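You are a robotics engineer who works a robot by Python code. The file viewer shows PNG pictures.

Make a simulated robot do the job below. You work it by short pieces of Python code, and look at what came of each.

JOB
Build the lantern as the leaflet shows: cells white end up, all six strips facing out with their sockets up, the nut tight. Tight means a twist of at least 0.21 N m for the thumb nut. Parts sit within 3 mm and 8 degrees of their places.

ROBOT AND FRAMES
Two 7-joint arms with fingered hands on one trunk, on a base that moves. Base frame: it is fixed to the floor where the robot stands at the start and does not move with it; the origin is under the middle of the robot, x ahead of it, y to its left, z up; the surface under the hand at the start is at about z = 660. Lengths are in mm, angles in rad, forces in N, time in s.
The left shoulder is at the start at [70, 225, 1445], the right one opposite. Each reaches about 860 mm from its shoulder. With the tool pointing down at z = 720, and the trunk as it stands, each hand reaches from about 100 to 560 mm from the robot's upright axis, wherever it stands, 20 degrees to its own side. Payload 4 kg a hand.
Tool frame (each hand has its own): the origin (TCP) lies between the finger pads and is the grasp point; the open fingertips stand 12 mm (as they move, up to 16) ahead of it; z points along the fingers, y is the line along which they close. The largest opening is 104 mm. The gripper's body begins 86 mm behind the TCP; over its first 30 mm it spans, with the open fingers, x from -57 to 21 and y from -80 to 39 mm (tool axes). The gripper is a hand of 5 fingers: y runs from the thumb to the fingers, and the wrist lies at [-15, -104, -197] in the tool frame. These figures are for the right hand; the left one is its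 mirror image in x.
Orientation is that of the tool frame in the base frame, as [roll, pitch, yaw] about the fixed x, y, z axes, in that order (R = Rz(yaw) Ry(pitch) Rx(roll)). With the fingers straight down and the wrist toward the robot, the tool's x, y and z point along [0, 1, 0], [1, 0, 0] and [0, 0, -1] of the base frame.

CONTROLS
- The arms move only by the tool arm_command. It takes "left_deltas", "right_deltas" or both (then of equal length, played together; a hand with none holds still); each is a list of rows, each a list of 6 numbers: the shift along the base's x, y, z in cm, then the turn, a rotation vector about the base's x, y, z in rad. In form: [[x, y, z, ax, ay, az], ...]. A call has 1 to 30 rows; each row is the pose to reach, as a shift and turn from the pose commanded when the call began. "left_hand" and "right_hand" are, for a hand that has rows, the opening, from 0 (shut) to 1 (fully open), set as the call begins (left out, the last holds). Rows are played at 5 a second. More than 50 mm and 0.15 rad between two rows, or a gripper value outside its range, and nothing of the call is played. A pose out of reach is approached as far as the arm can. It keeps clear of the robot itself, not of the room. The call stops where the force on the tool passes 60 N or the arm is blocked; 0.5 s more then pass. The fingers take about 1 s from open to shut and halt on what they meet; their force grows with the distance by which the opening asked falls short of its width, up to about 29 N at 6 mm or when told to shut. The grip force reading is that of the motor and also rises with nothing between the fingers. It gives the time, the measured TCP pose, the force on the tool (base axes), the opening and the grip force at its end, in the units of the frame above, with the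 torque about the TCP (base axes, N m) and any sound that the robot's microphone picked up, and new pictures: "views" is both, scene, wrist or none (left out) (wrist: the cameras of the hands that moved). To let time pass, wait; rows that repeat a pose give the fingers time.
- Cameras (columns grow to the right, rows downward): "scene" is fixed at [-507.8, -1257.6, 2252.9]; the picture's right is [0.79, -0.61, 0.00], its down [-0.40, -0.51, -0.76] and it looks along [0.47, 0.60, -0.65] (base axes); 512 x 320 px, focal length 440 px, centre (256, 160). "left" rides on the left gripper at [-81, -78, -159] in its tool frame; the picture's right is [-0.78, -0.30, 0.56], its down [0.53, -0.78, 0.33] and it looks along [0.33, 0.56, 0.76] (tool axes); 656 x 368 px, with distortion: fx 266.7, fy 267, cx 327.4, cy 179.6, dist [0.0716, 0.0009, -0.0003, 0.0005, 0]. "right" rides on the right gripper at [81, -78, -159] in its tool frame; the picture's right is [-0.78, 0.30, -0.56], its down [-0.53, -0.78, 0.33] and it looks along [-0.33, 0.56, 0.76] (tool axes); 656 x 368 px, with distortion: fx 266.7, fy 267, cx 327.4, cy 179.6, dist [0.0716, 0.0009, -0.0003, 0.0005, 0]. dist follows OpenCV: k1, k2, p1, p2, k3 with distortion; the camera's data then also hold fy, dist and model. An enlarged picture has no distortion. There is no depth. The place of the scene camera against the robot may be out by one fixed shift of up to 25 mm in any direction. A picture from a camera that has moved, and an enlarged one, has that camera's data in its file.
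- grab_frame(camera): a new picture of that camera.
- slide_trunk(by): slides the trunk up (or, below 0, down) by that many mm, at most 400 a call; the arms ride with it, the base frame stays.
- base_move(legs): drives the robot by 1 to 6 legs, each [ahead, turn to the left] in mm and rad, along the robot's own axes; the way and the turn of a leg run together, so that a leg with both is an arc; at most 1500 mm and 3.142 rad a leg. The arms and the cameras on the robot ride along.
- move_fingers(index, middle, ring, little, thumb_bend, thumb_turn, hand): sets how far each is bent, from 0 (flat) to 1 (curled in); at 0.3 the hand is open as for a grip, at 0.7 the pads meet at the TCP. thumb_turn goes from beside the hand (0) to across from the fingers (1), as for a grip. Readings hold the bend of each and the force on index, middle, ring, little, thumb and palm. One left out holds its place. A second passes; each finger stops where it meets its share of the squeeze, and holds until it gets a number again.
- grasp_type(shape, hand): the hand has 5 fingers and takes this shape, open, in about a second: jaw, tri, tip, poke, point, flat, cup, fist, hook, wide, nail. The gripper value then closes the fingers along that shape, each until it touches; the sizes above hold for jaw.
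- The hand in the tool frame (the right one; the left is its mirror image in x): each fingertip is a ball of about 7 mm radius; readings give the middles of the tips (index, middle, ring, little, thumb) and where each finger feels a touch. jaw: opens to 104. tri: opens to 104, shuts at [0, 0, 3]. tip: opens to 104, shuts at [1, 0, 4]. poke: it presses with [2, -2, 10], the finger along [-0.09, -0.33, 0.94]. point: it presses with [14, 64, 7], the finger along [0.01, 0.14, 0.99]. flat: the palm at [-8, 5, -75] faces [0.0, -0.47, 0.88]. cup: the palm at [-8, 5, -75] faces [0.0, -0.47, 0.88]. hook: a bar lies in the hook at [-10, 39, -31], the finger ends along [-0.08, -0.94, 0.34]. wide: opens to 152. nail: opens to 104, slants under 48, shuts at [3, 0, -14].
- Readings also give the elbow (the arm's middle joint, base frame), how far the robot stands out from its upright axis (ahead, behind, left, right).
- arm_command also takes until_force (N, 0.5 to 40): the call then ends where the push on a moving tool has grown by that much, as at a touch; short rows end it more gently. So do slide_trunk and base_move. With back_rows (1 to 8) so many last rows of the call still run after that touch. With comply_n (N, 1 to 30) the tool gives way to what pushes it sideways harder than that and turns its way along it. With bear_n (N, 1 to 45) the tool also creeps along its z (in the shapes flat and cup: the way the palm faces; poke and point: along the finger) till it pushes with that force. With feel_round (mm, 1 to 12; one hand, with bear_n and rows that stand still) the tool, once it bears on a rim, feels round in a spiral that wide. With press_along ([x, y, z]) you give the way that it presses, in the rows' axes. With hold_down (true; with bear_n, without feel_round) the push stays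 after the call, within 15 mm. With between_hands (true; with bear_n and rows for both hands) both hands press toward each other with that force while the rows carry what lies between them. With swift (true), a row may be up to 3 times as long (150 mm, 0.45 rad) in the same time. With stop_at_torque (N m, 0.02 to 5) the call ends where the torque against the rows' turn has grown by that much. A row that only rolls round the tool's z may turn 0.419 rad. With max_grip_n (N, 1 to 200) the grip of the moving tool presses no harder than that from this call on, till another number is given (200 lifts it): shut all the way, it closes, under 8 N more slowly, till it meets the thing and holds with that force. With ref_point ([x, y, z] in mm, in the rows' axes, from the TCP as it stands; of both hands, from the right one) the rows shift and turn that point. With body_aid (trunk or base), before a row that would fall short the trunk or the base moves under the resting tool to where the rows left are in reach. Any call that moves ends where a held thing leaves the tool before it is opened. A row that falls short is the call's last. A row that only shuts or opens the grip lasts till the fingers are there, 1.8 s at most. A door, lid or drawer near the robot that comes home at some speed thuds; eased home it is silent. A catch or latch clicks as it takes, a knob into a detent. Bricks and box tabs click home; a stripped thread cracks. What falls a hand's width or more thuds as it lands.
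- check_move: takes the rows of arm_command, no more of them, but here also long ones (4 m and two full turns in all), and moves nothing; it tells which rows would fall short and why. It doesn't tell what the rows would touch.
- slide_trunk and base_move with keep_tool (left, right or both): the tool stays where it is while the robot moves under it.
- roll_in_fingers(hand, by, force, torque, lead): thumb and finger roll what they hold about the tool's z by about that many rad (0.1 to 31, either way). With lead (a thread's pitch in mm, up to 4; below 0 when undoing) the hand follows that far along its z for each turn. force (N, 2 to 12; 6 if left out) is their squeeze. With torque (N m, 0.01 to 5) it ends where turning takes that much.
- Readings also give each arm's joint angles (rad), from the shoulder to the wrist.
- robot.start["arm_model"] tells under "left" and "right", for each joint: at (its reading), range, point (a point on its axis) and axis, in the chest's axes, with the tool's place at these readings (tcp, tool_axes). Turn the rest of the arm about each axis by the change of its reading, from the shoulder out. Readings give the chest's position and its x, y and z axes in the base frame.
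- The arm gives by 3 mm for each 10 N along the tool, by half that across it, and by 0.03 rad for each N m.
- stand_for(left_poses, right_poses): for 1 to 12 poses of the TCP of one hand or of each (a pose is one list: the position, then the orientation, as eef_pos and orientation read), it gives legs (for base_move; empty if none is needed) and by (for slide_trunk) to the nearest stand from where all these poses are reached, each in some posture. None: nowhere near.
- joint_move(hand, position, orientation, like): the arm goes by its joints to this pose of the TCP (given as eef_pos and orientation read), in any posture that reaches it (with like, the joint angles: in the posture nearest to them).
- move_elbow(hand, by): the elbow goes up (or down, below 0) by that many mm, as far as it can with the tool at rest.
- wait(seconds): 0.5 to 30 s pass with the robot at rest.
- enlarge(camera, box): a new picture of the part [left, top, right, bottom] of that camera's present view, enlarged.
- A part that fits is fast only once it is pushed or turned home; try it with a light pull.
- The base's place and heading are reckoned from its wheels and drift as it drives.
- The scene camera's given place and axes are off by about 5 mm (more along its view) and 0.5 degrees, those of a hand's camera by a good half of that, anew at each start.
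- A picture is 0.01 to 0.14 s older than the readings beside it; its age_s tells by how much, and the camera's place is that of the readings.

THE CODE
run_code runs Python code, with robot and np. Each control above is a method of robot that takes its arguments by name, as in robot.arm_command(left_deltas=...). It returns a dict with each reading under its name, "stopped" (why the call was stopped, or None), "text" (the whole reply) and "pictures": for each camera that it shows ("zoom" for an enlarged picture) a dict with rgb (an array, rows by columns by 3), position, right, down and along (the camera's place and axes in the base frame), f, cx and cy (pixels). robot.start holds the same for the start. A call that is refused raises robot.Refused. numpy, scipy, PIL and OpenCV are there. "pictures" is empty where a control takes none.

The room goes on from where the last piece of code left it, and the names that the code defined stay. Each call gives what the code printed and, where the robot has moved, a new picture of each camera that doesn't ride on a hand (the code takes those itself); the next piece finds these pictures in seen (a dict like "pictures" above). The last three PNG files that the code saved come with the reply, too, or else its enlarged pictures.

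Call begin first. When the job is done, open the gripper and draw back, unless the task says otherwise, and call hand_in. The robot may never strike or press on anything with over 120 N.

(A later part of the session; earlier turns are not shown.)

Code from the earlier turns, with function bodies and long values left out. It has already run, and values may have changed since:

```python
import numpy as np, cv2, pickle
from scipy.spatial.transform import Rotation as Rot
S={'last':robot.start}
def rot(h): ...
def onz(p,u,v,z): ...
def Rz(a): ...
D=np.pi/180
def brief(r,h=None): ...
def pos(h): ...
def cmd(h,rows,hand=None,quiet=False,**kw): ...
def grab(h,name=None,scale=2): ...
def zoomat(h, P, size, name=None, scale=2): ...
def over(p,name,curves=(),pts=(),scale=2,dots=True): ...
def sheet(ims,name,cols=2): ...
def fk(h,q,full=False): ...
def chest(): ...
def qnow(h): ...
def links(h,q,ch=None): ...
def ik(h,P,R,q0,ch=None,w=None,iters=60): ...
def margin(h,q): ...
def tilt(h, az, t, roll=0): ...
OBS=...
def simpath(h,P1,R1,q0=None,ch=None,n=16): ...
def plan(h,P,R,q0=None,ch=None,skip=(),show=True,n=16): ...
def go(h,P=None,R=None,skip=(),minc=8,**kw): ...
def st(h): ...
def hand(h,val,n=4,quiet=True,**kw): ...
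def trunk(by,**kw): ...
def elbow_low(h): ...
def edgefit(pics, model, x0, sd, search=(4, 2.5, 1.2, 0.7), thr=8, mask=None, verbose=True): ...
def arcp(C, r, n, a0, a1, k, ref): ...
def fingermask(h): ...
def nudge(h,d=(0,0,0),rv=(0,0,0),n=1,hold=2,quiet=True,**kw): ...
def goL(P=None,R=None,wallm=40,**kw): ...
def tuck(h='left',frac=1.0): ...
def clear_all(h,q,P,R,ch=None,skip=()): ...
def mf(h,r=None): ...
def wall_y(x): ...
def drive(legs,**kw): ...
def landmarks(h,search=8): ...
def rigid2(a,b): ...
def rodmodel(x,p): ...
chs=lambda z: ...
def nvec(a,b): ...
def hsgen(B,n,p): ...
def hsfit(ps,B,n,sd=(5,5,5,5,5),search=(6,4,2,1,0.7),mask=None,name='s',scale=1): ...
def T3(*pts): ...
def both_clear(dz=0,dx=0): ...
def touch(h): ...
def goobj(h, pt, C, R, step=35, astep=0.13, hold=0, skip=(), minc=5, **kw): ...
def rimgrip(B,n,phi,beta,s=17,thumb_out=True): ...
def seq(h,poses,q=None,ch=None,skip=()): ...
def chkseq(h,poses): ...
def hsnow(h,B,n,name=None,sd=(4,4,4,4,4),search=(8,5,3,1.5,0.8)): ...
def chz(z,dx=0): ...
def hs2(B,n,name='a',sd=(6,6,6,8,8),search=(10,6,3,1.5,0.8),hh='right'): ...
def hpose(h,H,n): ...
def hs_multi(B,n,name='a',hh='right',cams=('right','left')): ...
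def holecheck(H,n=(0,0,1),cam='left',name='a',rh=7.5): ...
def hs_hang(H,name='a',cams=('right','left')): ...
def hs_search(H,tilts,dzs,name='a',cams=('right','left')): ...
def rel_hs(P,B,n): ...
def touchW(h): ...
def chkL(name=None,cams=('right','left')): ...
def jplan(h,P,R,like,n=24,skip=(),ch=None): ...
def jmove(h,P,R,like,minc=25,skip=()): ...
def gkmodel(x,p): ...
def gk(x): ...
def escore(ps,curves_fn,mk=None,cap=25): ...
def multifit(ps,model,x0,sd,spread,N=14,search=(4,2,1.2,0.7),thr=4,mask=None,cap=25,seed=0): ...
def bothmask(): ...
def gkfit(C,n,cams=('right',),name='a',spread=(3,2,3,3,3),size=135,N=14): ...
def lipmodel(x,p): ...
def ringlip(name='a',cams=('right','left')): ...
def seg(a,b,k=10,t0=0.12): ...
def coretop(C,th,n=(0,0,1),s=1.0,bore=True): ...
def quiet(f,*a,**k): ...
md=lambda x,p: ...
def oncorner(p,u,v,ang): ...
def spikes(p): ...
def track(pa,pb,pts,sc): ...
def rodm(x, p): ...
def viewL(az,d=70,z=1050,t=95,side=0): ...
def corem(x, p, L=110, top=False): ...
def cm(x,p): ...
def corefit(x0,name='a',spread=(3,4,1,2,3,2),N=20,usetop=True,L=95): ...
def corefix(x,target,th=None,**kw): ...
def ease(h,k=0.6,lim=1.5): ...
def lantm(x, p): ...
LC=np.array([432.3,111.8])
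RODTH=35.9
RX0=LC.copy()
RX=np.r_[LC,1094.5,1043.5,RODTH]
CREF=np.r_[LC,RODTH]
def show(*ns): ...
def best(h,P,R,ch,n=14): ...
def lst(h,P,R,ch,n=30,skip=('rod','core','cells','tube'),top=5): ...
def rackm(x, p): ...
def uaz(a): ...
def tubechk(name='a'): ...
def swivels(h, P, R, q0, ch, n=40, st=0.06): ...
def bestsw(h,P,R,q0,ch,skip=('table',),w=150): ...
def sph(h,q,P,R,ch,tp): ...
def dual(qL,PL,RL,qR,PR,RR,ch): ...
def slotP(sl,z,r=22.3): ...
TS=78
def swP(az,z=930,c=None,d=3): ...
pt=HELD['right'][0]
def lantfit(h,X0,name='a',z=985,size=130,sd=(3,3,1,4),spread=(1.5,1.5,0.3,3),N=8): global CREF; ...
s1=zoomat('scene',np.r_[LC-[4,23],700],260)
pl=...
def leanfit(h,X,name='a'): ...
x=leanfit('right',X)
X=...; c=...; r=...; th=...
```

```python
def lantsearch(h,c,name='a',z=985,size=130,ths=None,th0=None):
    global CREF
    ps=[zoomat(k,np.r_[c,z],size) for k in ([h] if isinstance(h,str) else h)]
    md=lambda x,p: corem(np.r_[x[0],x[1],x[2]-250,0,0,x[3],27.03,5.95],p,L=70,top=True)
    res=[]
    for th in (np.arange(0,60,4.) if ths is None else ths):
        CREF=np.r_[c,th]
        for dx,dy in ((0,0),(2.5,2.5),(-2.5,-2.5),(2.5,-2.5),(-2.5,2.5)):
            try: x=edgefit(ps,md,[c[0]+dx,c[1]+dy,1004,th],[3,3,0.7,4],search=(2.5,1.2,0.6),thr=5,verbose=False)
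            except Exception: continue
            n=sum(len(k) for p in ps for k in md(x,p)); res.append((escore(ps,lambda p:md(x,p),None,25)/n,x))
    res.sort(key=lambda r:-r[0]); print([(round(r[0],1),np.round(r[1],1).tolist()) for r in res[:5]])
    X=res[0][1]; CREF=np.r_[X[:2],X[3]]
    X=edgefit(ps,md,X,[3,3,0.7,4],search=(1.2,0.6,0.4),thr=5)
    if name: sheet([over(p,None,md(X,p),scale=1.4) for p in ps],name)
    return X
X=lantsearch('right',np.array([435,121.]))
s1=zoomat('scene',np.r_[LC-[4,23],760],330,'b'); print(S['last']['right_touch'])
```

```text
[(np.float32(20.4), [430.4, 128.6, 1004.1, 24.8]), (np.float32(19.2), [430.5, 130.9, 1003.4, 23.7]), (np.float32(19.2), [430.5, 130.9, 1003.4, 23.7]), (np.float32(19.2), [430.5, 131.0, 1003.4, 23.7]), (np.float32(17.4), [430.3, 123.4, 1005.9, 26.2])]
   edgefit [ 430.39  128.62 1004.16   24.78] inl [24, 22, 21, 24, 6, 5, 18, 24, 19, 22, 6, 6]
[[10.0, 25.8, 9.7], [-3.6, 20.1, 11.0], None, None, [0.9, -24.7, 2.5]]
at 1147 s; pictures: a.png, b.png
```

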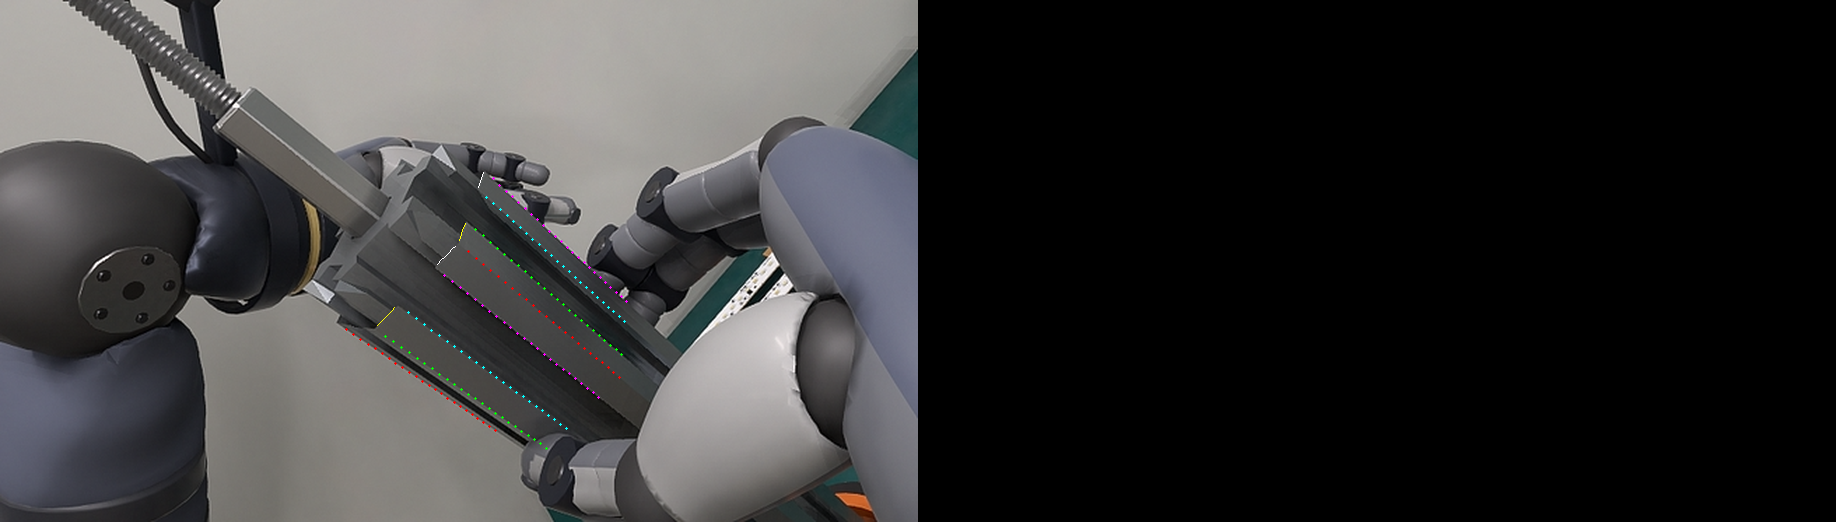

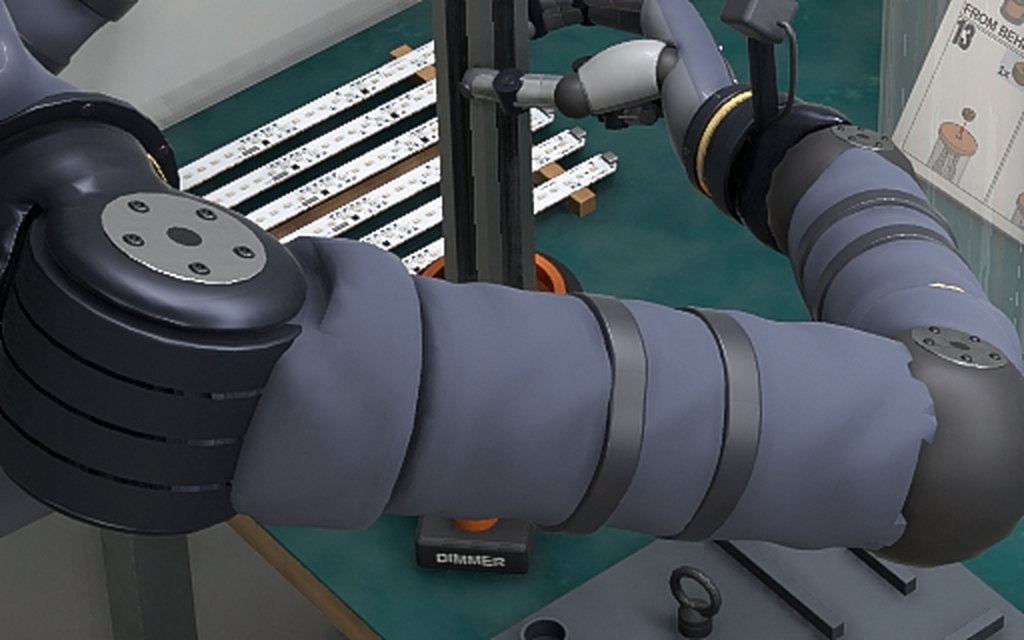

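```python
r=nudge('right',(1.5,-1,0),(0,0,-4*D),n=2,hold=2); brief(r,'right')
hand('right',0.45,3); r=hand('right',0.9,4); brief(r,'right')
X=lantfit('right',[430.4,128.6,1004,24.8],N=5,name=None); LC=X[:2].copy()
def setL(X):
    global LC,RODTH,RX,RX0,CREF,LX
    LX=np.array(X); LC=LX[:2].copy(); RODTH=LX[3]; RX0=LC.copy(); RX=np.r_[LC,1094.5,1043.5,RODTH]; CREF=np.r_[LC,RODTH]
    OBS['rod']=(*LC,8,660,1096); OBS['core']=(*LC,28,660,1046 if NSTRIP else 1005); OBS['base']=(*LC,106,660,705); OBS['cells']=(*LC,50,660,766)
NSTRIP=0; setL(X)
for a in (110,90,65):
    go('right',swP(a,d=12),tilt('right',a,TS),skip=('rod','core','cells'),quiet=True)
go('right',swP(65,d=100),tilt('right',65,TS),skip=('rod','core','cells'))
X=lantfit('right',LX,N=5); setL(X)
x=leanfit('right',X,'b')
```

```text
right pos [435.5 120.6 931.7] rpy [-179.7  -78.2  126.2] F [-0.1, 1.0, 1.6] T [-0.04, 0.08, -0.09] gap 32.4 ff [8.2, 6.8, 0.1, 0.0, 14.1, 0.0]
right pos [436.  120.6 932.1] rpy [-179.6  -78.2  126.2] F [0.2, 1.0, 0.2] T [-0.04, -0.01, 0.0] gap 94.1 ff [0.1, 0.0, 0.0, 0.0, 0.1, 0.0]
   scores [4531, 4531, 4531, 4224, 2402]
   edgefit [ 431.96  127.72 1003.89   22.87] inl [24, 24, 17, 24, 6, 6, 18, 24, 22, 22, 6, 6]
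right pos [388.6  38.8 929.4] rpy [-179.6  -78.1   64.9] F [0.3, 0.6, -0.1] T [-0.02, -0.02, -0.05] gap 94.1 ff [0.0, 0.1, 0.1, 0.0, 0.0, 0.1]
    elbow [68.0, -366.3, 903.9] pred [  69. -369.  904.] q [ 0.07  0.49 -1.    2.2  -0.71 -0.74  2.46] {}
   scores [4533, 4102, 4097, 1717, 1029]
   edgefit [ 431.07  127.21 1004.6    23.21] inl [24, 22, 24, 6, 6, 24, 24, 24, 24, 6, 6]
   scores [5400, 5391, 5385, 5369, 5368, 4994]
   edgefit [431.2  128.5  754.73  -0.01  -0.56  23.23] inl [23, 22, 24, 6, 6, 24, 24, 24, 24, 6, 6, 15, 13, 3]
at 1156 s; pictures: scene, a.png, b.png
```

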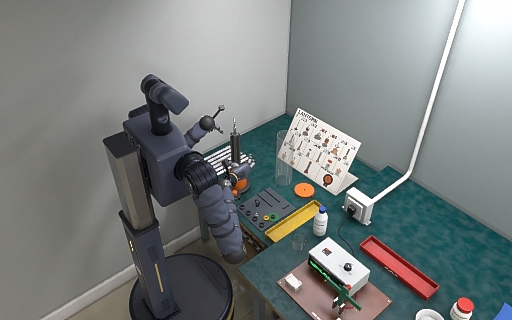

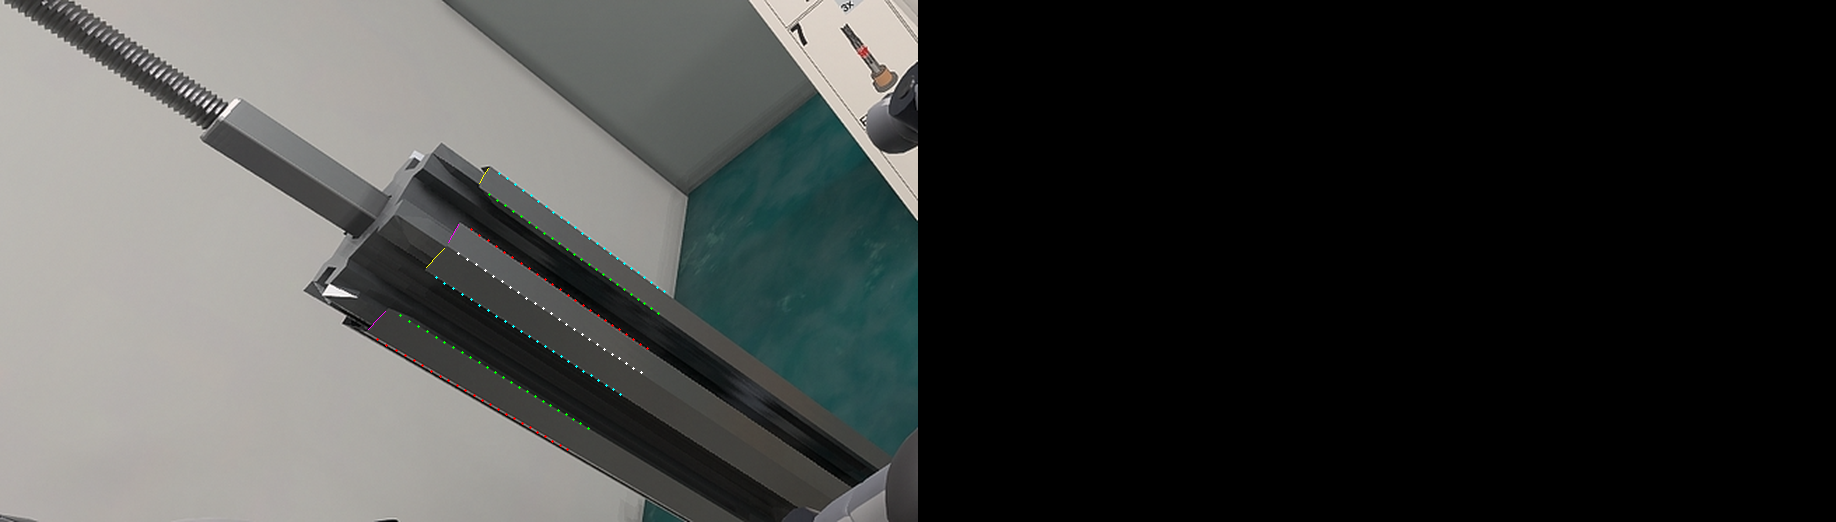

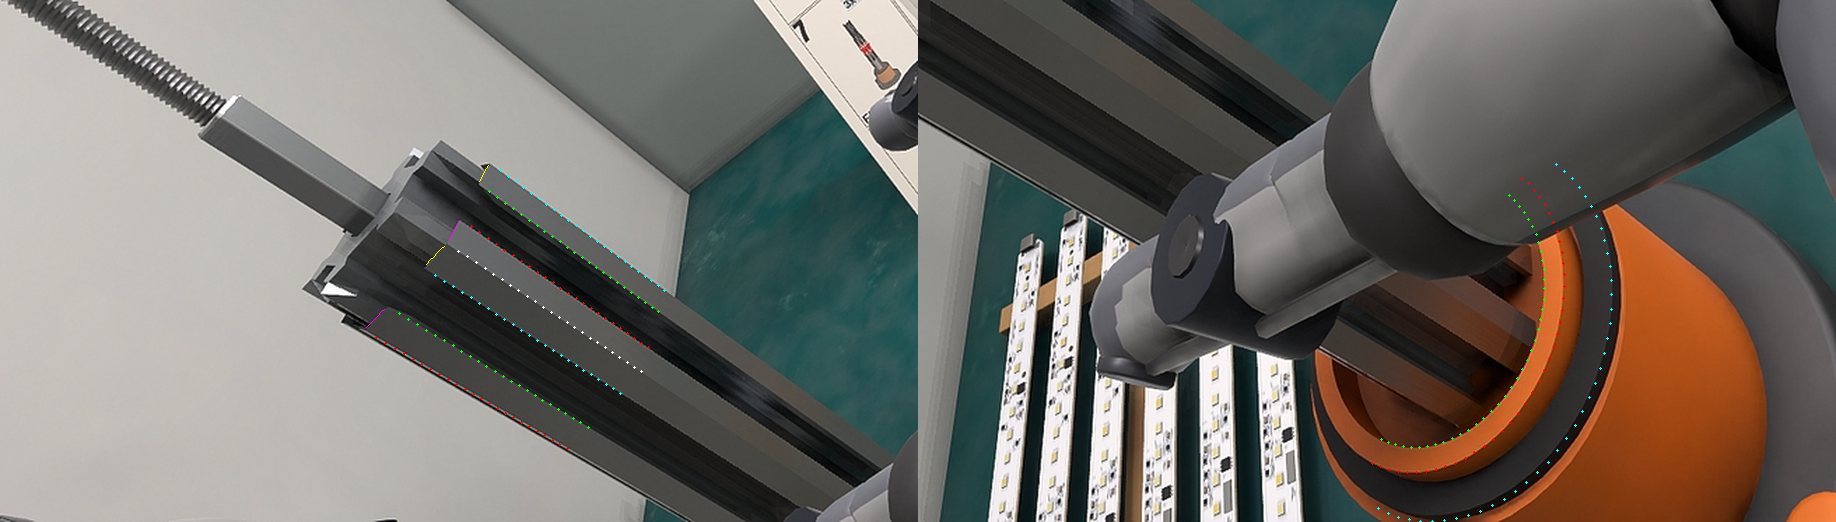

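```python
LX[:2]=[431.3,127.5]; LX[2]=1004; setL(LX)
qH=[1.28,0.32,-1.81,0.91,1.05,-1.58,2.35]
for y in (266,295,411):
  for bx,cz in ((-30,1100),(-30,1050),(30,1200),(30,1150),(60,1200)):
    ch=(np.array([bx,0,cz]),np.eye(3))
    b=bestsw('left',np.array([593,y,675.]),tilt('left',2.5,0),qH,ch,w=100)
    print(y,bx,cz,None if b is None else (np.round(b[1],2).tolist(),b[2].round().tolist(),b[3],round(b[4],2)))
for bx in (-30,30,60):
    ch=(np.array([bx,0,1443.]),np.eye(3))
    b=bestsw('left',slotP(83.2,1280),tilt('left',83.2+180,90),[0.1,0.3,0.19,1.9,1.7,-1.2,0.5],ch,skip=('rod','core','cells','table'),w=60)
    print(bx,np.round(b[1],2).tolist(),b[2].round().tolist(),b[3],round(b[4],2))
```

```text
266 -30 1100 ([1.29, 0.32, -1.85, 0.91, 1.09, -1.56, 2.36], [345.0, 310.0, 1007.0], {'rod': 49, 'core': 29}, np.float64(0.44))
266 -30 1050 ([1.36, 0.38, -1.79, 1.04, 1.08, -1.67, 2.36], [345.0, 330.0, 980.0], {'rod': 55, 'core': 35}, np.float64(0.34))
266 30 1200 ([1.12, 0.33, -1.91, 0.95, 1.02, -1.44, 2.52], [384.0, 314.0, 1056.0], {'rod': 59, 'core': 39}, np.float64(0.48))
266 30 1150 ([1.25, 0.4, -1.97, 1.14, 1.1, -1.51, 2.57], [393.0, 336.0, 1046.0], {'core': 47}, np.float64(0.43))
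266 60 1200 ([1.2, 0.37, -2.08, 1.13, 1.12, -1.4, 2.66], [419.0, 327.0, 1078.0], {'core': 51}, np.float64(0.34))
295 -30 1100 ([1.28, 0.38, -1.81, 0.93, 1.05, -1.55, 2.33], [339.0, 329.0, 1005.0], {'core': 49}, np.float64(0.46))
295 -30 1050 ([1.38, 0.44, -1.84, 1.06, 1.1, -1.63, 2.34], [341.0, 347.0, 988.0], {'core': 55, 'wall': 56}, np.float64(0.38))
295 30 1200 ([1.14, 0.38, -1.95, 0.97, 1.04, -1.4, 2.51], [382.0, 330.0, 1064.0], {'core': 58}, np.float64(0.5))
295 30 1150 ([1.36, 0.41, -2.18, 1.16, 1.24, -1.38, 2.59], [400.0, 340.0, 1074.0], {}, np.float64(0.38))
295 60 1200 ([1.27, 0.39, -2.22, 1.14, 1.19, -1.31, 2.67], [423.0, 336.0, 1095.0], {}, np.float64(0.34))
411 -30 1100 ([1.51, 0.43, -2.47, 0.9, 1.54, -1.17, 2.24], [344.0, 350.0, 1066.0], {'wall': 12}, np.float64(0.1))
411 -30 1050 ([1.65, 0.47, -2.5, 1.03, 1.56, -1.22, 2.24], [340.0, 363.0, 1058.0], {'wall': 12}, np.float64(0.07))
411 30 1200 ([1.33, 0.44, -2.48, 0.94, 1.42, -1.05, 2.43], [391.0, 354.0, 1113.0], {'wall': 12}, np.float64(0.09))
411 30 1150 ([1.47, 0.52, -2.47, 1.12, 1.38, -1.12, 2.46], [390.0, 377.0, 1105.0], {'wall': 12}, np.float64(0.1))
411 60 1200 ([1.37, 0.5, -2.5, 1.11, 1.33, -1.05, 2.56], [416.0, 373.0, 1126.0], {'wall': 12}, np.float64(0.07))
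-30 [0.05, 0.31, 0.22, 1.98, 1.68, -1.18, 0.55] [74.0, 330.0, 1132.0] {'wall': 59} 0.53
30 [-0.16, 0.37, 0.26, 2.16, 1.76, -1.1, 0.54] [70.0, 350.0, 1139.0] {'wall': 47} 0.35
60 [-0.28, 0.4, 0.29, 2.24, 1.81, -1.07, 0.51] [66.0, 358.0, 1147.0] {'wall': 40} 0.27
at 1156 s; pictures: none, as the robot has not moved
```

```python
go('right',swP(70,d=150,z=960),tilt('right',70,70),minc=25)
both_clear(0,60); both_clear(240,60)
r=trunk(240)
r=drive([[60,0]])
X=lantfit('right',LX,N=8,spread=(3,3,0.5,2),sd=(6,6,2,3),size=160)
PI=slotP(83.2,1290,r=90); RI=tilt('left',83.2+180,90); qI=[-0.16,0.37,0.26,2.16,1.76,-1.1,0.54]
q1,out=jplan('left',PI,RI,qI); print(out)
```

```text
right pos [380.2 -12.8 960.8] rpy [-179.6  -69.9   69.3] F [-0.1, 0.4, 0.9] T [0.02, 0.01, 0.02] gap 94.1 ff [0.1, 0.0, 0.1, 0.0, 0.0, 0.0]
    elbow [104.5, -439.4, 957.6] pred [ 103. -441.  958.] q [ 0.22  0.75 -1.    2.41 -0.35 -0.86  2.31] {}
left {'rod': 44, 'core': 34, 'wall': 86} [array([147., 279., 878.]), array([ 404.,  231., 1045.])]
right {'core': 89} [array([ 163., -439.,  956.]), array([ 275., -155., 1014.])]
left {'wall': 86} [array([ 147.,  279., 1118.]), array([ 404.,  231., 1285.])]
right {} [array([ 163., -439., 1196.]), array([ 275., -155., 1254.])]
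left pos [ 469.6  334.7 1129.2] rpy [-179.7   34.6 -179.8] F [0.6, 0.6, 0.0] T [-0.03, -0.01, -0.01] gap 40.8 ff [0.0, 0.0, 0.0, 0.0, 0.1, 0.1]
right pos [ 381.   -10.6 1198.7] rpy [-179.6  -69.9   69.3] F [0.3, 0.1, 0.2] T [0.0, -0.06, 0.03] gap 94.1 ff [0.0, 0.0, 0.1, 0.0, 0.0, 0.0]
   chest [-28.9, 0.3, 1438.6] [-936.0, 4.0]
left pos [ 530.5  334.3 1131.2] rpy [-179.7   34.5 -180. ] F [-0.4, -0.2, 0.2] T [0.0, -0.02, 0.02] gap 40.8 ff [0.0, 0.0, 0.0, 0.1, 0.0, 0.0]
right pos [ 441.5  -13.2 1199.7] rpy [-179.3  -70.    69. ] F [0.0, -0.4, 0.2] T [0.04, 0.0, 0.02] gap 94.1 ff [0.0, 0.1, 0.0, 0.1, 0.0, 0.0]
   base [32.1, 1.4, -0.009] chest [30.9, -0.9, 1439.1] elbows [147.9, 278.4, 1115.9] [164.0, -440.7, 1194.9] [517.0, 270.0, 403.0, 514.0]
   scores [3385, 2515, 2297, 2163, 1815, 1535]
   edgefit [ 430.61  129.26 1004.18   22.79] inl [0, 0, 12, 0, 6, 18, 24, 20, 6, 6, 24, 19]
jplan [ 0.08  0.17 -0.07  2.15  2.61  1.71 -1.46] -> [-0.14  0.47  0.42  2.05  1.93 -1.21  0.51] err 0.000 {'wall': -8} [array([ 530.,  334., 1132.]), array([ 587.,  379., 1222.]), array([ 603.,  377., 1316.]), array([ 586.,  331., 1376.]), array([ 546.,  271., 1382.]), array([ 492.,  226., 1339.])]
{'rod': 152, 'tube': 307, 'bottle': 668, 'glass': 655, 'base': 396, 'cells': 374, 'core': 206, 'table': 406, 'bench2': 645, 'wall': -8, 'leaf': 419}
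at 1162 s; pictures: scene, a.png
```

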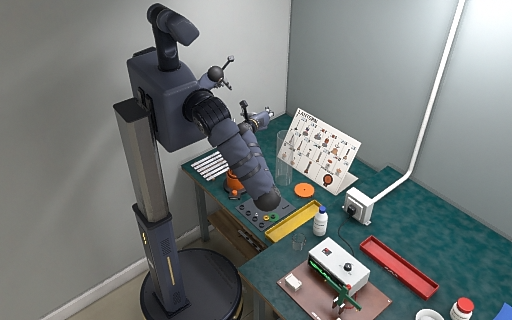

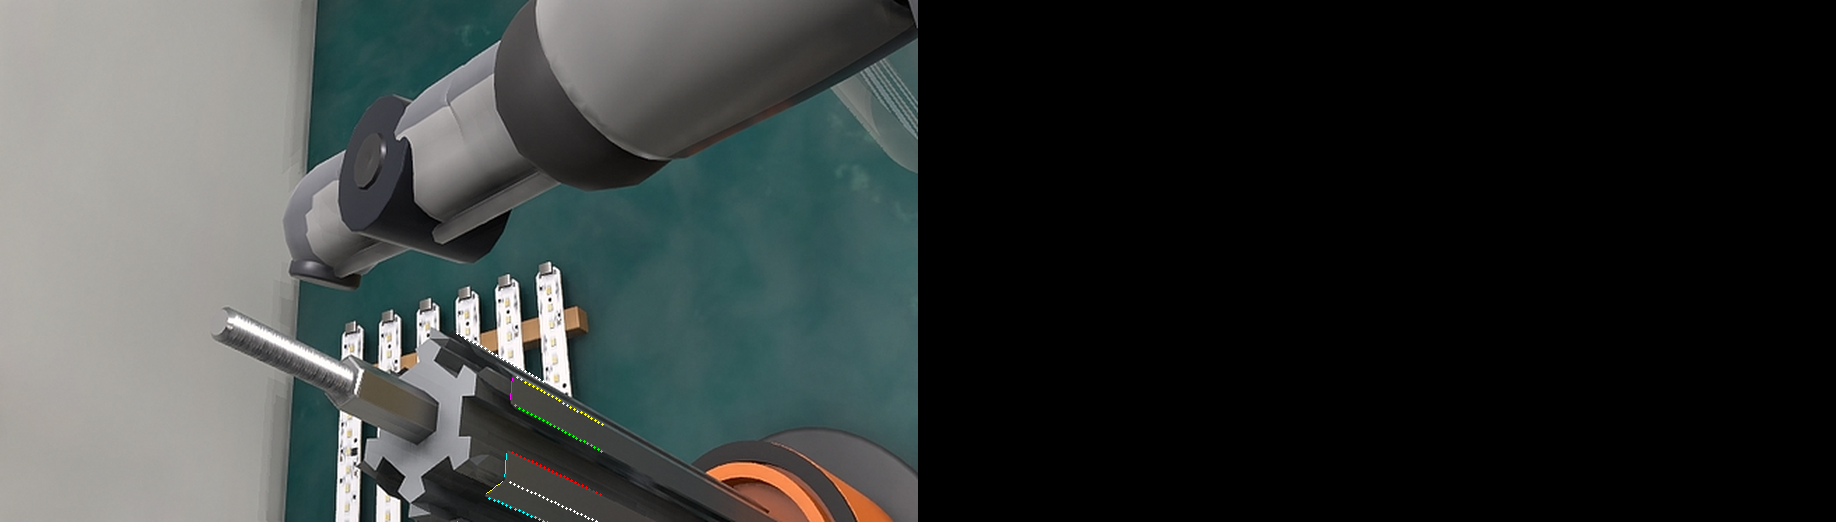

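```python
SL=83.2
def preI(sl,z=1295,side=75,r=32): 
    u=uaz(sl); return np.r_[LC,z]+u*r+np.array([u[1],-u[0],0])*side, tilt('left',sl+180,90)
def stripclear(P,R,q=None,ch=None):
    W=P+np.array([[s,0,3] for s in np.linspace(-15,272,20)])@R.T; out={}
    for n,(x,y,rad,z0,z1) in OBS.items():
        out[n]=float(np.hypot(np.maximum(np.hypot(W[:,0]-x,W[:,1]-y)-rad,0),np.maximum(W[:,2]-z1,0)).min()-9)
    out['table']=float(W[:,2].min()-675); out['wall']=float((wall_y(W[:,0])-W[:,1]).min()-9)
    if q is not None:
        s,e,w=links('left',q,ch); A=np.array([s+(e-s)*t for t in np.linspace(0,1,6)]+[e+(w-e)*t for t in np.linspace(0,1,8)])
        out['arm']=float(np.linalg.norm(W[:,None]-A[None],axis=-1).min()-70)
    return out
def jpath(q0,q1,ch,strip=True,n=30):
    out={}; so={}; Ps=[]
    for t in np.linspace(0,1,n):
        q=np.array(q0)+(np.array(q1)-np.array(q0))*t; p,r=fk('left',q); P=ch[0]+ch[1]@p; R=ch[1]@r; Ps.append(P.round().tolist())
        for k,v in clear_all('left',q,P,R,ch).items(): out[k]=min(out.get(k,1e9),round(v))
        if strip:
            for k,v in stripclear(P,R,q,ch).items(): so[k]=min(so.get(k,1e9),round(v))
    print('  arm',{k:v for k,v in out.items() if v<80},'strip',{k:v for k,v in so.items() if v<100},Ps[::6]); return out,so
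ch=chest(); PI,RI=preI(SL)
b=bestsw('left',PI,RI,qI,ch,skip=('table',),w=60); qI1=b[1]; print(b)
jpath(qnow('left'),qI1,ch,False)
for y in (266,353,411):
    chp=chz(1170); b=bestsw('left',np.array([593,y,675.]),tilt('left',2.5,0),qH,chp,w=100); print(y,b)
    qU,e=ik('left',np.array([593,min(y,300),1000.]),tilt('left',2.5,0),b[1],ch); print(np.round(qU,2),e,links('left',qU,ch)[1])
    jpath(qU,qI1,ch)
```

```text
(60.128790760870686, array([ 0.11,  0.31,  0.23,  1.97,  1.65, -1.2 ,  0.61]), array([ 158.25,  329.38, 1131.  ]), {}, np.float64(0.5438716780761657))
  arm {'wall': 57} strip {} [[530.0, 334.0, 1132.0], [606.0, 367.0, 1258.0], [619.0, 328.0, 1371.0], [594.0, 245.0, 1412.0], [552.0, 173.0, 1370.0]]
266 (45.49937051405507, array([ 1.24,  0.38, -2.02,  1.09,  1.12, -1.45,  2.58]), array([ 396.89,  325.75, 1059.25]), {'core': 45}, np.float64(0.4207484309956451))
[ 1.35  0.45 -2.    1.26  1.15 -1.55  2.6 ] 1.2345552810996007e-07 [ 399.06  348.86 1363.43]
  arm {'rod': 47, 'core': 34, 'wall': 56} strip {'rod': -9, 'tube': 86, 'core': -9} [[593.0, 266.0, 1000.0], [515.0, 67.0, 998.0], [476.0, -46.0, 1090.0], [486.0, -50.0, 1200.0], [510.0, 38.0, 1271.0]]
353 (np.float64(63.50651919282284), array([ 0.52,  0.26, -0.36,  1.11, -0.23, -1.69,  1.78]), array([277.82, 301.31, 900.7 ]), {}, np.float64(0.3175325959641142))
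[ 0.54  0.21 -0.39  1.28 -0.26 -1.9   1.77] 3.755212035713721e-07 [ 285.98  283.56 1170.68]
  arm {'wall': 60} strip {'rod': 47, 'core': 27} [[593.0, 300.0, 1000.0], [587.0, 230.0, 989.0], [581.0, 170.0, 1029.0], [570.0, 136.0, 1109.0], [545.0, 133.0, 1209.0]]
411 (11.80523511411451, array([ 1.42,  0.5 , -2.48,  1.07,  1.38, -1.09,  2.46]), array([ 393.21,  369.49, 1110.35]), {'wall': 12}, np.float64(0.08835976298461423))
[ 1.56  0.38 -2.43  1.28  1.43 -1.28  2.63] 1.2546789253170841e-05 [ 414.24  332.33 1419.5 ]
  arm {'rod': 27, 'core': 7, 'wall': 60} strip {'rod': -3, 'core': -9} [[593.0, 300.0, 1000.0], [484.0, 51.0, 980.0], [429.0, -93.0, 1091.0], [452.0, -98.0, 1220.0], [500.0, 11.0, 1289.0]]
at 1162 s; pictures: none, as the robot has not moved
```

```python
r=jmove('left',PI,RI,qI1,minc=40)
def cpath(poses,q,ch,strip=True,h='left',skip=()):
    for P,R in poses:
        sp=simpath(h,np.array(P,float),R,q,ch,16); out={}; so={}
        for q,e,Pp,Rp in sp:
            for k,v in clear_all(h,q,Pp,Rp,ch,skip).items(): out[k]=min(out.get(k,1e9),round(v))
            if strip:
                for k,v in stripclear(Pp,Rp,q,ch).items(): so[k]=min(so.get(k,1e9),round(v))
        print(np.round(P),np.round(q,2),links(h,q,ch)[1].round(),'err %.3f m %.2f'%(max(s[1] for s in sp),min(margin(h,s[0]).min() for s in sp)),{k:v for k,v in out.items() if v<70},'strip',{k:v for k,v in so.items() if v<90})
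    return q
ch=chest()
W1=(np.array([580,230,1200.]),tilt('left',-60,70)); W2=(np.array([593,290,1060.]),tilt('left',-15,25)); W3=(np.array([593,285,960.]),tilt('left',2.5,0))
q=cpath([W1,W2,W3],qnow('left'),ch)
for qq in swivels('left',W3[0],W3[1],q,ch)[::4]:
    print(np.round(qq,2),links('left',qq,ch)[1].round(),{k:round(v) for k,v in clear_all('left',qq,*W3,ch).items() if v<70})
```

```text
jplan [ 0.08  0.17 -0.07  2.15  2.61  1.71 -1.46] -> [ 0.11  0.31  0.23  1.97  1.65 -1.2   0.61] err 0.000 {'wall': 57} [array([ 530.,  334., 1132.]), array([ 598.,  366., 1236.]), array([ 620.,  348., 1341.]), array([ 609.,  287., 1404.]), array([ 580.,  215., 1405.]), array([ 543.,  163., 1353.])]
left pos [ 618.1  223.3 1346. ] rpy [ 27.4  74.1 -14.5] F [-0.1, 0.9, 0.1] T [0.02, -0.01, 0.02] gap 40.9 ff [0.0, 0.1, 0.0, 0.1, 0.1, 0.0]
   STOPPED: stopped (left hand): the arm was blocked (forearm on something outside); the commanded pose is now the measured one
    left q [ 0.09  0.56 -0.19  2.09  2.51  0.39 -0.4 ] elbow [149.5, 390.8, 1159.5] out [623.0, 270.0, 471.0, 514.0] chest [30.5, -1.2, 1439.4]
[ 580.  230. 1200.] [ 0.35  1.24 -0.82  2.05  2.84  0.35 -0.31] [ 159.  530. 1332.] err 0.000 m 0.02 {'wall': -131} strip {}
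[ 593.  290. 1060.] [ 0.19  0.06 -0.07  1.82  2.65  1.48 -1.69] [ 184.  240. 1120.] err 0.810 m 0.02 {'wall': -135} strip {}
[593. 285. 960.] [ 0.48 -0.05 -0.05  1.15  2.48  1.7  -1.51] [ 273.  204. 1157.] err 0.000 m 0.21 {'rod': 29} strip {}
[ 0.52  0.14 -0.37  1.15  2.81  1.79 -1.33] [ 283.  260. 1165.] {'rod': 52}
[ 0.5   0.06 -0.23  1.15  2.66  1.76 -1.42] [ 277.  236. 1159.] {'rod': 41}
[ 0.48 -0.03 -0.09  1.15  2.51  1.71 -1.5 ] [ 274.  211. 1157.] {'rod': 31}
[ 0.48 -0.12  0.05  1.15  2.37  1.65 -1.57] [ 272.  185. 1158.] {'rod': 24}
[ 0.49 -0.2   0.2   1.15  2.23  1.58 -1.63] [ 273.  159. 1164.] {'rod': 19}
[ 0.52 -0.29  0.35  1.15  2.09  1.5  -1.68] [ 276.  134. 1172.] {'rod': 18}
[ 0.56 -0.37  0.5   1.15  1.96  1.42 -1.72] [ 281.  112. 1185.] {'rod': 22}
at 1164 s; pictures: scene
```

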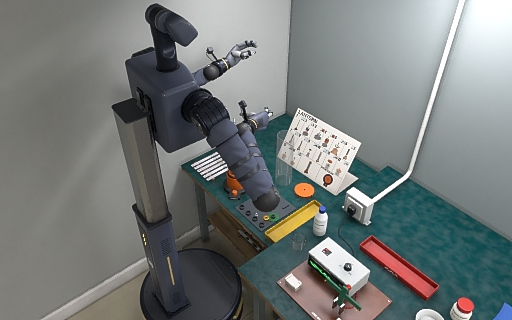

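```python
print(r['text'][:1500])
print(elbow_low('left'))
for qq in swivels('left',pos('left'),rot('left'),qnow('left'),chest())[::5]: print(np.round(qq,2),links('left',qq)[1].round())
```

```text
clock: 1164.2
left_eef_pos: [618.1, 223.3, 1346.0]
left_orientation: [0.478, 1.294, -0.253]
left_ft_force: [-0.1, 0.9, 0.1]
left_wrist_torque: [0.02, -0.01, 0.02]
left_finger_gap: 40.9
left_finger_force: 0.2
left_shape: tri
left_bend: [0.54, 0.54, 0.95, 0.96, 0.54, 1.0]
left_finger forces: [0.0, 0.1, 0.0, 0.1, 0.1, 0.0]
left_fingertips: [[-8.8, 28.1, 3.9], [8.8, 27.6, 3.9], [24.5, -7.1, -56.0], [37.4, -7.7, -62.1], [-0.6, -28.3, 3.3]]
left_joint angles: [0.093, 0.555, -0.194, 2.087, 2.506, 0.393, -0.398]
left_elbow: [149.5, 390.8, 1159.5]
right_eef_pos: [438.9, -13.8, 1199.9]
right_orientation: [-3.135, -1.221, 1.207]
right_ft_force: [-0.2, -0.6, 0.0]
right_wrist_torque: [-0.03, 0.01, 0.02]
right_finger_gap: 94.1
right_finger_force: 0.0
right_shape: tri
right_bend: [0.34, 0.34, 0.95, 0.96, 0.34, 0.98]
right_finger forces: [0.0, 0.1, 0.1, 0.1, 0.0, 0.1]
right_fingertips: [[8.3, 54.3, 4.0], [-8.8, 53.6, 3.7], [-24.8, -7.2, -55.9], [-35.5, -7.5, -62.0], [-0.2, -54.8, 3.0]]
right_joint angles: [0.229, 0.75, -1.004, 2.416, -0.347, -0.864, 2.316]
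right_elbow: [163.8, -440.2, 1194.6]
the left forearm leant on something, up to 26 N
trunk travel left (down, up): [-934.0, 6.0]
robot x, y, heading: [31.8, 1.4, -0.009]
stands out: [623.0, 270.0, 471.0, 514.0]
chest position: [30.5, -1.2, 1439.4]
chest axes: [[1.0, -0.0091, -0.0002], [0.0091, 1.0, 0.0002], [0.0002, -0.0002, 1.0]]
stops so far: 1
stopped (left hand): the arm was blocked (forearm on something outside); the commanded pose is
(array([ 150.42,  230.88, 1112.54]), array([ 149.61,  393.36, 1160.13]))
[ 1.11  1.14 -1.61  2.08  2.23  1.09  0.56] [ 243.  514. 1370.]
[ 0.92  1.14 -1.4   2.08  2.22  1.02  0.51] [ 232.  513. 1348.]
[ 0.74  1.12 -1.18  2.08  2.21  0.95  0.45] [ 220.  510. 1326.]
[ 0.57  1.07 -0.96  2.08  2.2   0.87  0.37] [ 207.  504. 1300.]
[ 0.41  1.   -0.76  2.08  2.2   0.78  0.28] [ 193.  493. 1272.]
[ 0.28  0.9  -0.57  2.08  2.22  0.68  0.16] [ 179.  475. 1239.]
[ 0.18  0.78 -0.4   2.08  2.27  0.56  0.01] [ 165.  449. 1207.]
[ 0.12  0.66 -0.28  2.08  2.37  0.46 -0.18] [ 155.  420. 1180.]
[ 0.09  0.55 -0.19  2.08  2.5   0.39 -0.4 ] [ 149.  393. 1160.]
[ 0.07  0.47 -0.13  2.08  2.66  0.34 -0.62] [ 145.  369. 1146.]
at 1164 s; pictures: none, as the robot has not moved
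```

```python
q,o,e=plan('left',pos('left')+[0,-50,0],rot('left'))
r=nudge('left',(0,-50,0),n=3,hold=1); st('left'); print(r['stopped'], [l for l in r['text'].split('\n') if 'leant' in l or 'touch' in l and 'left_touch' not in l])
def wall_y(x): return 455+0.022*x     # 9 mm more margin: the elbow is fatter than my spheres
def jposes(h,q0,q1,ch,n):
    out=[]
    for t in np.linspace(0,1,n+1)[1:]:
        p,r_=fk(h,np.array(q0)+(np.array(q1)-np.array(q0))*t); out.append((ch[0]+ch[1]@p,ch[1]@r_))
    return out
def simposes(h,poses,q,ch,strip=False,skip=(),every=3):
    res=[]
    for i,(P,R) in enumerate(poses):
        q,e=ik(h,P,R,q,ch); cl=clear_all(h,q,P,R,ch,skip); so=stripclear(P,R,q,ch) if strip else {}
        res.append((q.copy(),e,cl,so))
        if every and (i%every==0 or i==len(poses)-1): print('  ',P.round(),np.round(q,2),links(h,q,ch)[1].round(),'e%.3f'%e,{k:round(v) for k,v in cl.items() if v<60},{k:round(v) for k,v in so.items() if v<70})
    return res
ch=chest(); ps_=jposes('left',qnow('left'),qI1,ch,24); res=simposes('left',ps_,qnow('left'),ch)
```

```text
plan left [ 618.1  173.3 1346. ] q [ 0.14  0.45 -0.3   2.1   2.44  0.47 -0.46] elb [ 164.  361. 1146.] err 0.000 marg 0.36 {'wall': 6}
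    left q [ 0.15  0.46 -0.31  2.1   2.44  0.48 -0.45] elbow [164.8, 367.3, 1145.8] out [623.0, 270.0, 438.0, 514.0] chest [29.7, 0.0, 1438.7]
None []
   [ 614.  172. 1358.] [ 0.14  0.45 -0.29  2.09  2.41  0.41 -0.42] [ 165.  361. 1145.] e0.000 {'wall': 29} {}
   [ 600.  166. 1385.] [ 0.14  0.42 -0.21  2.08  2.36  0.19 -0.34] [ 164.  354. 1141.] e0.000 {'wall': 37} {}
   [ 584.  158. 1400.] [ 0.14  0.42 -0.16  2.06  2.37 -0.01 -0.3 ] [ 164.  355. 1142.] e0.000 {'wall': 36} {}
   [ 567.  149. 1403.] [ 0.14  0.47 -0.14  2.04  2.41 -0.16 -0.27] [ 164.  371. 1149.] e0.000 {'wall': 20} {}
   [ 552.  142. 1394.] [ 0.15  0.56 -0.15  2.03  2.45 -0.27 -0.22] [ 164.  397. 1164.] e0.000 {'wall': -7} {}
   [ 539.  138. 1376.] [ 0.15  0.68 -0.19  2.01  2.47 -0.36 -0.16] [ 162.  428. 1186.] e0.000 {'wall': -38} {}
   [ 527.  139. 1350.] [ 0.16  0.81 -0.24  2.    2.49 -0.43 -0.07] [ 159.  460. 1214.] e0.000 {'wall': -69} {}
   [ 516.  144. 1318.] [ 0.17  0.95 -0.32  1.98  2.5  -0.47  0.03] [ 156.  489. 1248.] e0.000 {'wall': -98} {}
   [ 508.  151. 1295.] [ 0.18  1.04 -0.38  1.97  2.5  -0.5   0.12] [ 154.  505. 1273.] e0.000 {'wall': -115} {}
at 1165 s; pictures: scene
```

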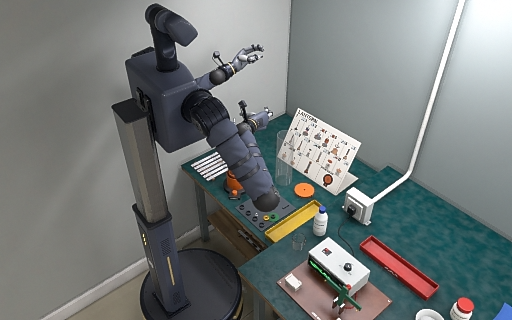

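```python
def warn(r):
    for l in r['text'].split('\n'):
        if any(w in l for w in ('leant','struck','heard','bump','thud','click')): print('   !!',l)
def runposes(h,poses,hold=0,**kw):
    P0,R0=pos(h),rot(h); rows=[[float(a) for a in np.r_[(np.array(P)-P0)/10,Rot.from_matrix(R@R0.T).as_rotvec()]] for P,R in poses]
    t=robot.check_move(**{h+'_deltas':rows})['text']
    if not t.startswith('every row is in reach'): raise RuntimeError('NOT IN REACH: '+t[:500])
    r=cmd(h,rows+[rows[-1]]*hold,quiet=True,**kw); warn(r)
    if r.get('stopped') and 'until_force' not in kw: raise RuntimeError('stopped: '+str(r['stopped']))
    return r
off=np.array([0,-60,0.])
pp=[(pos('left')+off*k/2,rot('left')) for k in (1,2)]+[(P+off,R) for P,R in ps_[:11]]
res=simposes('left',pp,qnow('left'),ch)
print(dual(res[-1][0],*pp[-1],qnow('right'),pos('right'),rot('right'),ch))
for qq in swivels('left',*pp[-1],res[-1][0],ch)[::5]: print(np.round(qq,2),links('left',qq)[1].round())
```

```text
[ 618.  143. 1346.] [ 0.17  0.39 -0.37  2.09  2.39  0.52 -0.48] [ 174.  341. 1138.] e0.000 {'wall': 50} {}
   [ 610.  110. 1368.] [ 0.19  0.31 -0.39  2.07  2.3   0.42 -0.44] [ 181.  318. 1132.] e0.000 {} {}
   [ 595.  103. 1391.] [ 0.19  0.31 -0.33  2.07  2.26  0.22 -0.36] [ 181.  319. 1132.] e0.000 {} {}
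   [ 578.   95. 1402.] [ 0.19  0.34 -0.3   2.06  2.28  0.05 -0.31] [ 181.  329. 1136.] e0.000 {} {}
   [ 562.   87. 1401.] [ 0.21  0.42 -0.3   2.06  2.32 -0.08 -0.27] [ 184.  354. 1146.] e0.000 {'wall': 37} {}
177.56013995699652
[ 0.22  0.46 -0.33  2.06  2.8  -0.06 -0.73] [ 186.  363. 1151.]
[ 0.21  0.44 -0.32  2.06  2.58 -0.06 -0.52] [ 185.  359. 1149.]
[ 0.21  0.43 -0.3   2.06  2.36 -0.07 -0.31] [ 184.  355. 1146.]
[ 0.2   0.4  -0.28  2.06  2.15 -0.09 -0.11] [ 182.  348. 1143.]
[ 0.19  0.36 -0.25  2.06  1.93 -0.14  0.09] [ 179.  335. 1137.]
[ 0.17  0.26 -0.17  2.06  1.73 -0.24  0.23] [ 174.  305. 1127.]
[ 0.15  0.1  -0.06  2.06  1.59 -0.41  0.28] [ 169.  256. 1117.]
[ 0.15 -0.08  0.06  2.06  1.5  -0.6   0.27] [ 169.  200. 1116.]
[ 0.17 -0.25  0.18  2.06  1.42 -0.78  0.24] [ 173.  144. 1126.]
at 1165 s; pictures: none, as the robot has not moved
```

```python
r=runposes('left',pp[:7]); st('left')
r=runposes('left',pp[7:]); st('left')
tuck('left'); st('left')
```

```text
left q [ 0.19  0.31 -0.33  2.07  2.27  0.22 -0.37] elbow [181.8, 318.4, 1132.0] out [608.0, 270.0, 388.0, 514.0] chest [30.3, -0.2, 1438.1]
    left q [ 0.21  0.43 -0.3   2.06  2.32 -0.07 -0.26] elbow [181.7, 356.2, 1145.8] out [586.0, 270.0, 429.0, 514.0] chest [30.5, 0.3, 1438.1]
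    tuck [ 185.  356. 1146.] -> [ 172.7  278.4 1118.9] tcp off [-0.4 -0.5  1.4]
    left q [ 0.15  0.18 -0.12  2.06  1.61 -0.33  0.3 ] elbow [172.7, 278.4, 1118.9] out [585.0, 270.0, 339.0, 514.0] chest [30.2, -0.0, 1437.9]
at 1171 s; pictures: scene
```

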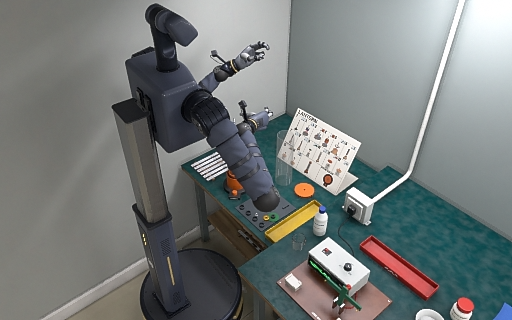

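```python
ch=chest(); q=qnow('left')
print('to preI'); q=cpath([(PI+[0,-40,20],RI)],q,ch,False)
def swto(h,q,P,R,ch,ey):
    qs=swivels(h,P,R,q,ch); return min(qs,key=lambda k:abs(links(h,k,ch)[1][1]-ey)+(1000 if k[2]<-1.2 else 0))
q=swto('left',q,PI+[0,-40,20],RI,ch,250); print(np.round(q,2))
q=cpath([(PI,RI)],q,ch)
W1=(np.array([570,170,1200.]),tilt('left',-85,55)); W2=(np.array([600,190,1100.]),tilt('left',-50,20)); W3=(np.array([600,250,1020.]),tilt('left',-15,0)); W4=(np.array([593,280,960.]),tilt('left',2.5,0))
q=cpath([W1,W2,W3,W4],q,ch)
for qq in swivels('left',*W4,q,ch,n=60)[::6]:
    print(np.round(qq,2),links('left',qq,ch)[1].round(),{k:round(v) for k,v in clear_all('left',qq,*W4,ch).items() if v<70})
print('back'); q=cpath([W3,W2,W1,(PI,RI)],q,ch)
```

```text
to preI
[ 510.  110. 1315.] [ 0.14  0.62 -0.09  2.05  1.76 -0.78  0.69] [ 162.  414. 1174.] err 0.000 m 0.41 {'wall': -23} strip {}
[ 0.2   0.06  0.28  2.05  1.42 -1.38  0.7 ]
[ 510.  150. 1295.] [ 0.18  0.12  0.37  1.97  1.52 -1.42  0.62] [ 179.  269. 1120.] err 0.000 m 0.47 {'wall': 51} strip {'rod': 61, 'core': 46}
[ 570.  170. 1200.] [ 0.22  0.26  0.17  1.96  0.97 -1.34  0.54] [ 191.  310. 1132.] err 0.000 m 0.52 {'wall': 50} strip {'rod': 63, 'core': 46}
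[ 600.  190. 1100.] [ 0.27  0.13 -0.21  1.92 -0.16 -1.52  1.01] [ 208.  260. 1127.] err 0.000 m 0.48 {} strip {'wall': 69}
[ 600.  250. 1020.] [ 0.45  0.   -0.21  1.42 -0.56 -1.78  1.37] [ 263.  219. 1149.] err 0.000 m 0.23 {'rod': 48} strip {'wall': 71}
[593. 280. 960.] [ 0.49 -0.03 -0.11  1.15 -0.61 -1.73  1.66] [ 274.  212. 1156.] err 0.000 m 0.23 {'rod': 30} strip {}
[ 1.45  0.3  -2.42  1.15  1.44 -1.26  2.64] [ 418.  307. 1385.] {}
[ 1.35  0.39 -2.18  1.15  1.25 -1.39  2.61] [ 405.  331. 1359.] {'wall': 65}
[ 1.23  0.44 -1.94  1.15  1.06 -1.51  2.56] [ 390.  347. 1330.] {'wall': 49}
[ 1.11  0.47 -1.69  1.15  0.88 -1.61  2.48] [ 373.  354. 1300.] {'wall': 41}
[ 0.97  0.47 -1.44  1.15  0.69 -1.7   2.4 ] [ 355.  354. 1270.] {'wall': 40}
[ 0.85  0.44 -1.2   1.15  0.49 -1.77  2.29] [ 338.  347. 1241.] {'wall': 47}
[ 0.74  0.39 -0.97  1.15  0.28 -1.81  2.18] [ 321.  332. 1215.] {'wall': 62}
[ 0.64  0.31 -0.74  1.15  0.06 -1.83  2.05] [ 305.  311. 1192.] {}
[ 0.57  0.21 -0.53  1.15 -0.16 -1.83  1.91] [ 292.  283. 1174.] {'rod': 60}
[ 0.52  0.1  -0.32  1.15 -0.39 -1.79  1.78] [ 281.  249. 1161.] {'rod': 45}
[ 0.49 -0.03 -0.11  1.15 -0.61 -1.73  1.66] [ 274.  212. 1156.] {'rod': 30}
[ 0.49 -0.16  0.1   1.15 -0.83 -1.63  1.56] [ 272.  173. 1159.] {'rod': 19}
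[ 0.52 -0.29  0.32  1.15 -1.04 -1.52  1.47] [ 275.  136. 1170.] {'rod': 17}
back
[ 600.  250. 1020.] [ 0.45  0.   -0.21  1.42 -0.57 -1.78  1.37] [ 263.  219. 1149.] err 0.000 m 0.23 {'rod': 30} strip {}
[ 600.  190. 1100.] [ 0.27  0.12 -0.21  1.92 -0.16 -1.51  1.01] [ 208.  259. 1127.] err 0.000 m 0.23 {'rod': 48} strip {'wall': 71}
[ 570.  170. 1200.] [ 0.22  0.26  0.17  1.96  0.97 -1.34  0.54] [ 191.  311. 1132.] err 0.000 m 0.48 {} strip {'wall': 69}
[ 510.  150. 1295.] [ 0.18  0.12  0.36  1.97  1.52 -1.42  0.62] [ 179.  270. 1120.] err 0.000 m 0.52 {'wall': 50} strip {'rod': 63, 'core': 46}
at 1171 s; pictures: none, as the robot has not moved
```

```python
r=goL(PI+[20,-40,20],RI,minc=20,quiet=True); st('left'); tuck('left'); st('left')
r=goL(PI,RI,minc=20); warn(r)
for W in (W1,W2): r=goL(*W,minc=20); warn(r)
print(elbow_low('left'))
```

```text
tuck [ 168.  343. 1137.] -> [ 166.9  296.4 1123.6] tcp off [ 0.  -1.5 -0.2]
    tuck [ 174.  353. 1143.] -> [ 182.5  286.6 1122.7] tcp off [-1.5 -0.6  1.6]
    left q [ 0.2   0.31  0.1   1.98  1.56 -1.11  0.7 ] elbow [188.8, 325.4, 1131.3] out [565.0, 270.0, 388.0, 514.0] chest [30.8, -0.1, 1438.3]
    tuck [ 186.  326. 1135.] -> [ 192.2  295.4 1127.9] tcp off [-0.3 -0.7  1.4]
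    left q [ 0.21  0.22  0.17  1.98  1.5  -1.21  0.7 ] elbow [192.2, 295.4, 1127.9] out [565.0, 270.0, 381.0, 515.0] chest [31.3, -0.8, 1439.4]
left pos [ 508.7  153.  1294.6] rpy [ 18.5  89.7 -78.3] F [-0.7, -0.4, -0.8] T [-0.02, 0.03, -0.02] gap 40.9 ff [0.1, 0.1, 0.0, 0.0, 0.0, 0.0]
    elbow [162.3, 315.8, 1126.0] pred [ 163.  313. 1126.] q [ 0.13  0.26  0.27  1.97  1.62 -1.26  0.61] {}
    tuck [ 176.  345. 1141.] -> [ 197.6  267.2 1125.3] tcp off [-1.   0.2  0.8]
left pos [ 568.6  171.3 1200.3] rpy [179.5  54.9  94.4] F [0.3, 0.2, 0.2] T [0.03, -0.02, -0.01] gap 40.9 ff [0.1, 0.0, 0.0, 0.1, 0.1, 0.1]
    elbow [189.4, 307.4, 1129.6] pred [ 201.  274. 1128.] q [ 0.21  0.25  0.18  1.96  0.97 -1.35  0.53] {}
left pos [ 600.8  189.2 1101.1] rpy [-179.8   19.9  130.1] F [0.5, 0.2, -0.4] T [-0.04, 0.02, 0.0] gap 40.9 ff [0.1, 0.1, 0.1, 0.1, 0.1, 0.0]
    elbow [216.0, 288.5, 1135.1] pred [ 206.  257. 1127.] q [ 0.29  0.22 -0.29  1.92 -0.09 -1.53  1.11] {}
(array([ 202.17,  213.63, 1124.25]), array([ 214.75,  289.04, 1135.23]))
at 1182 s; pictures: scene
```

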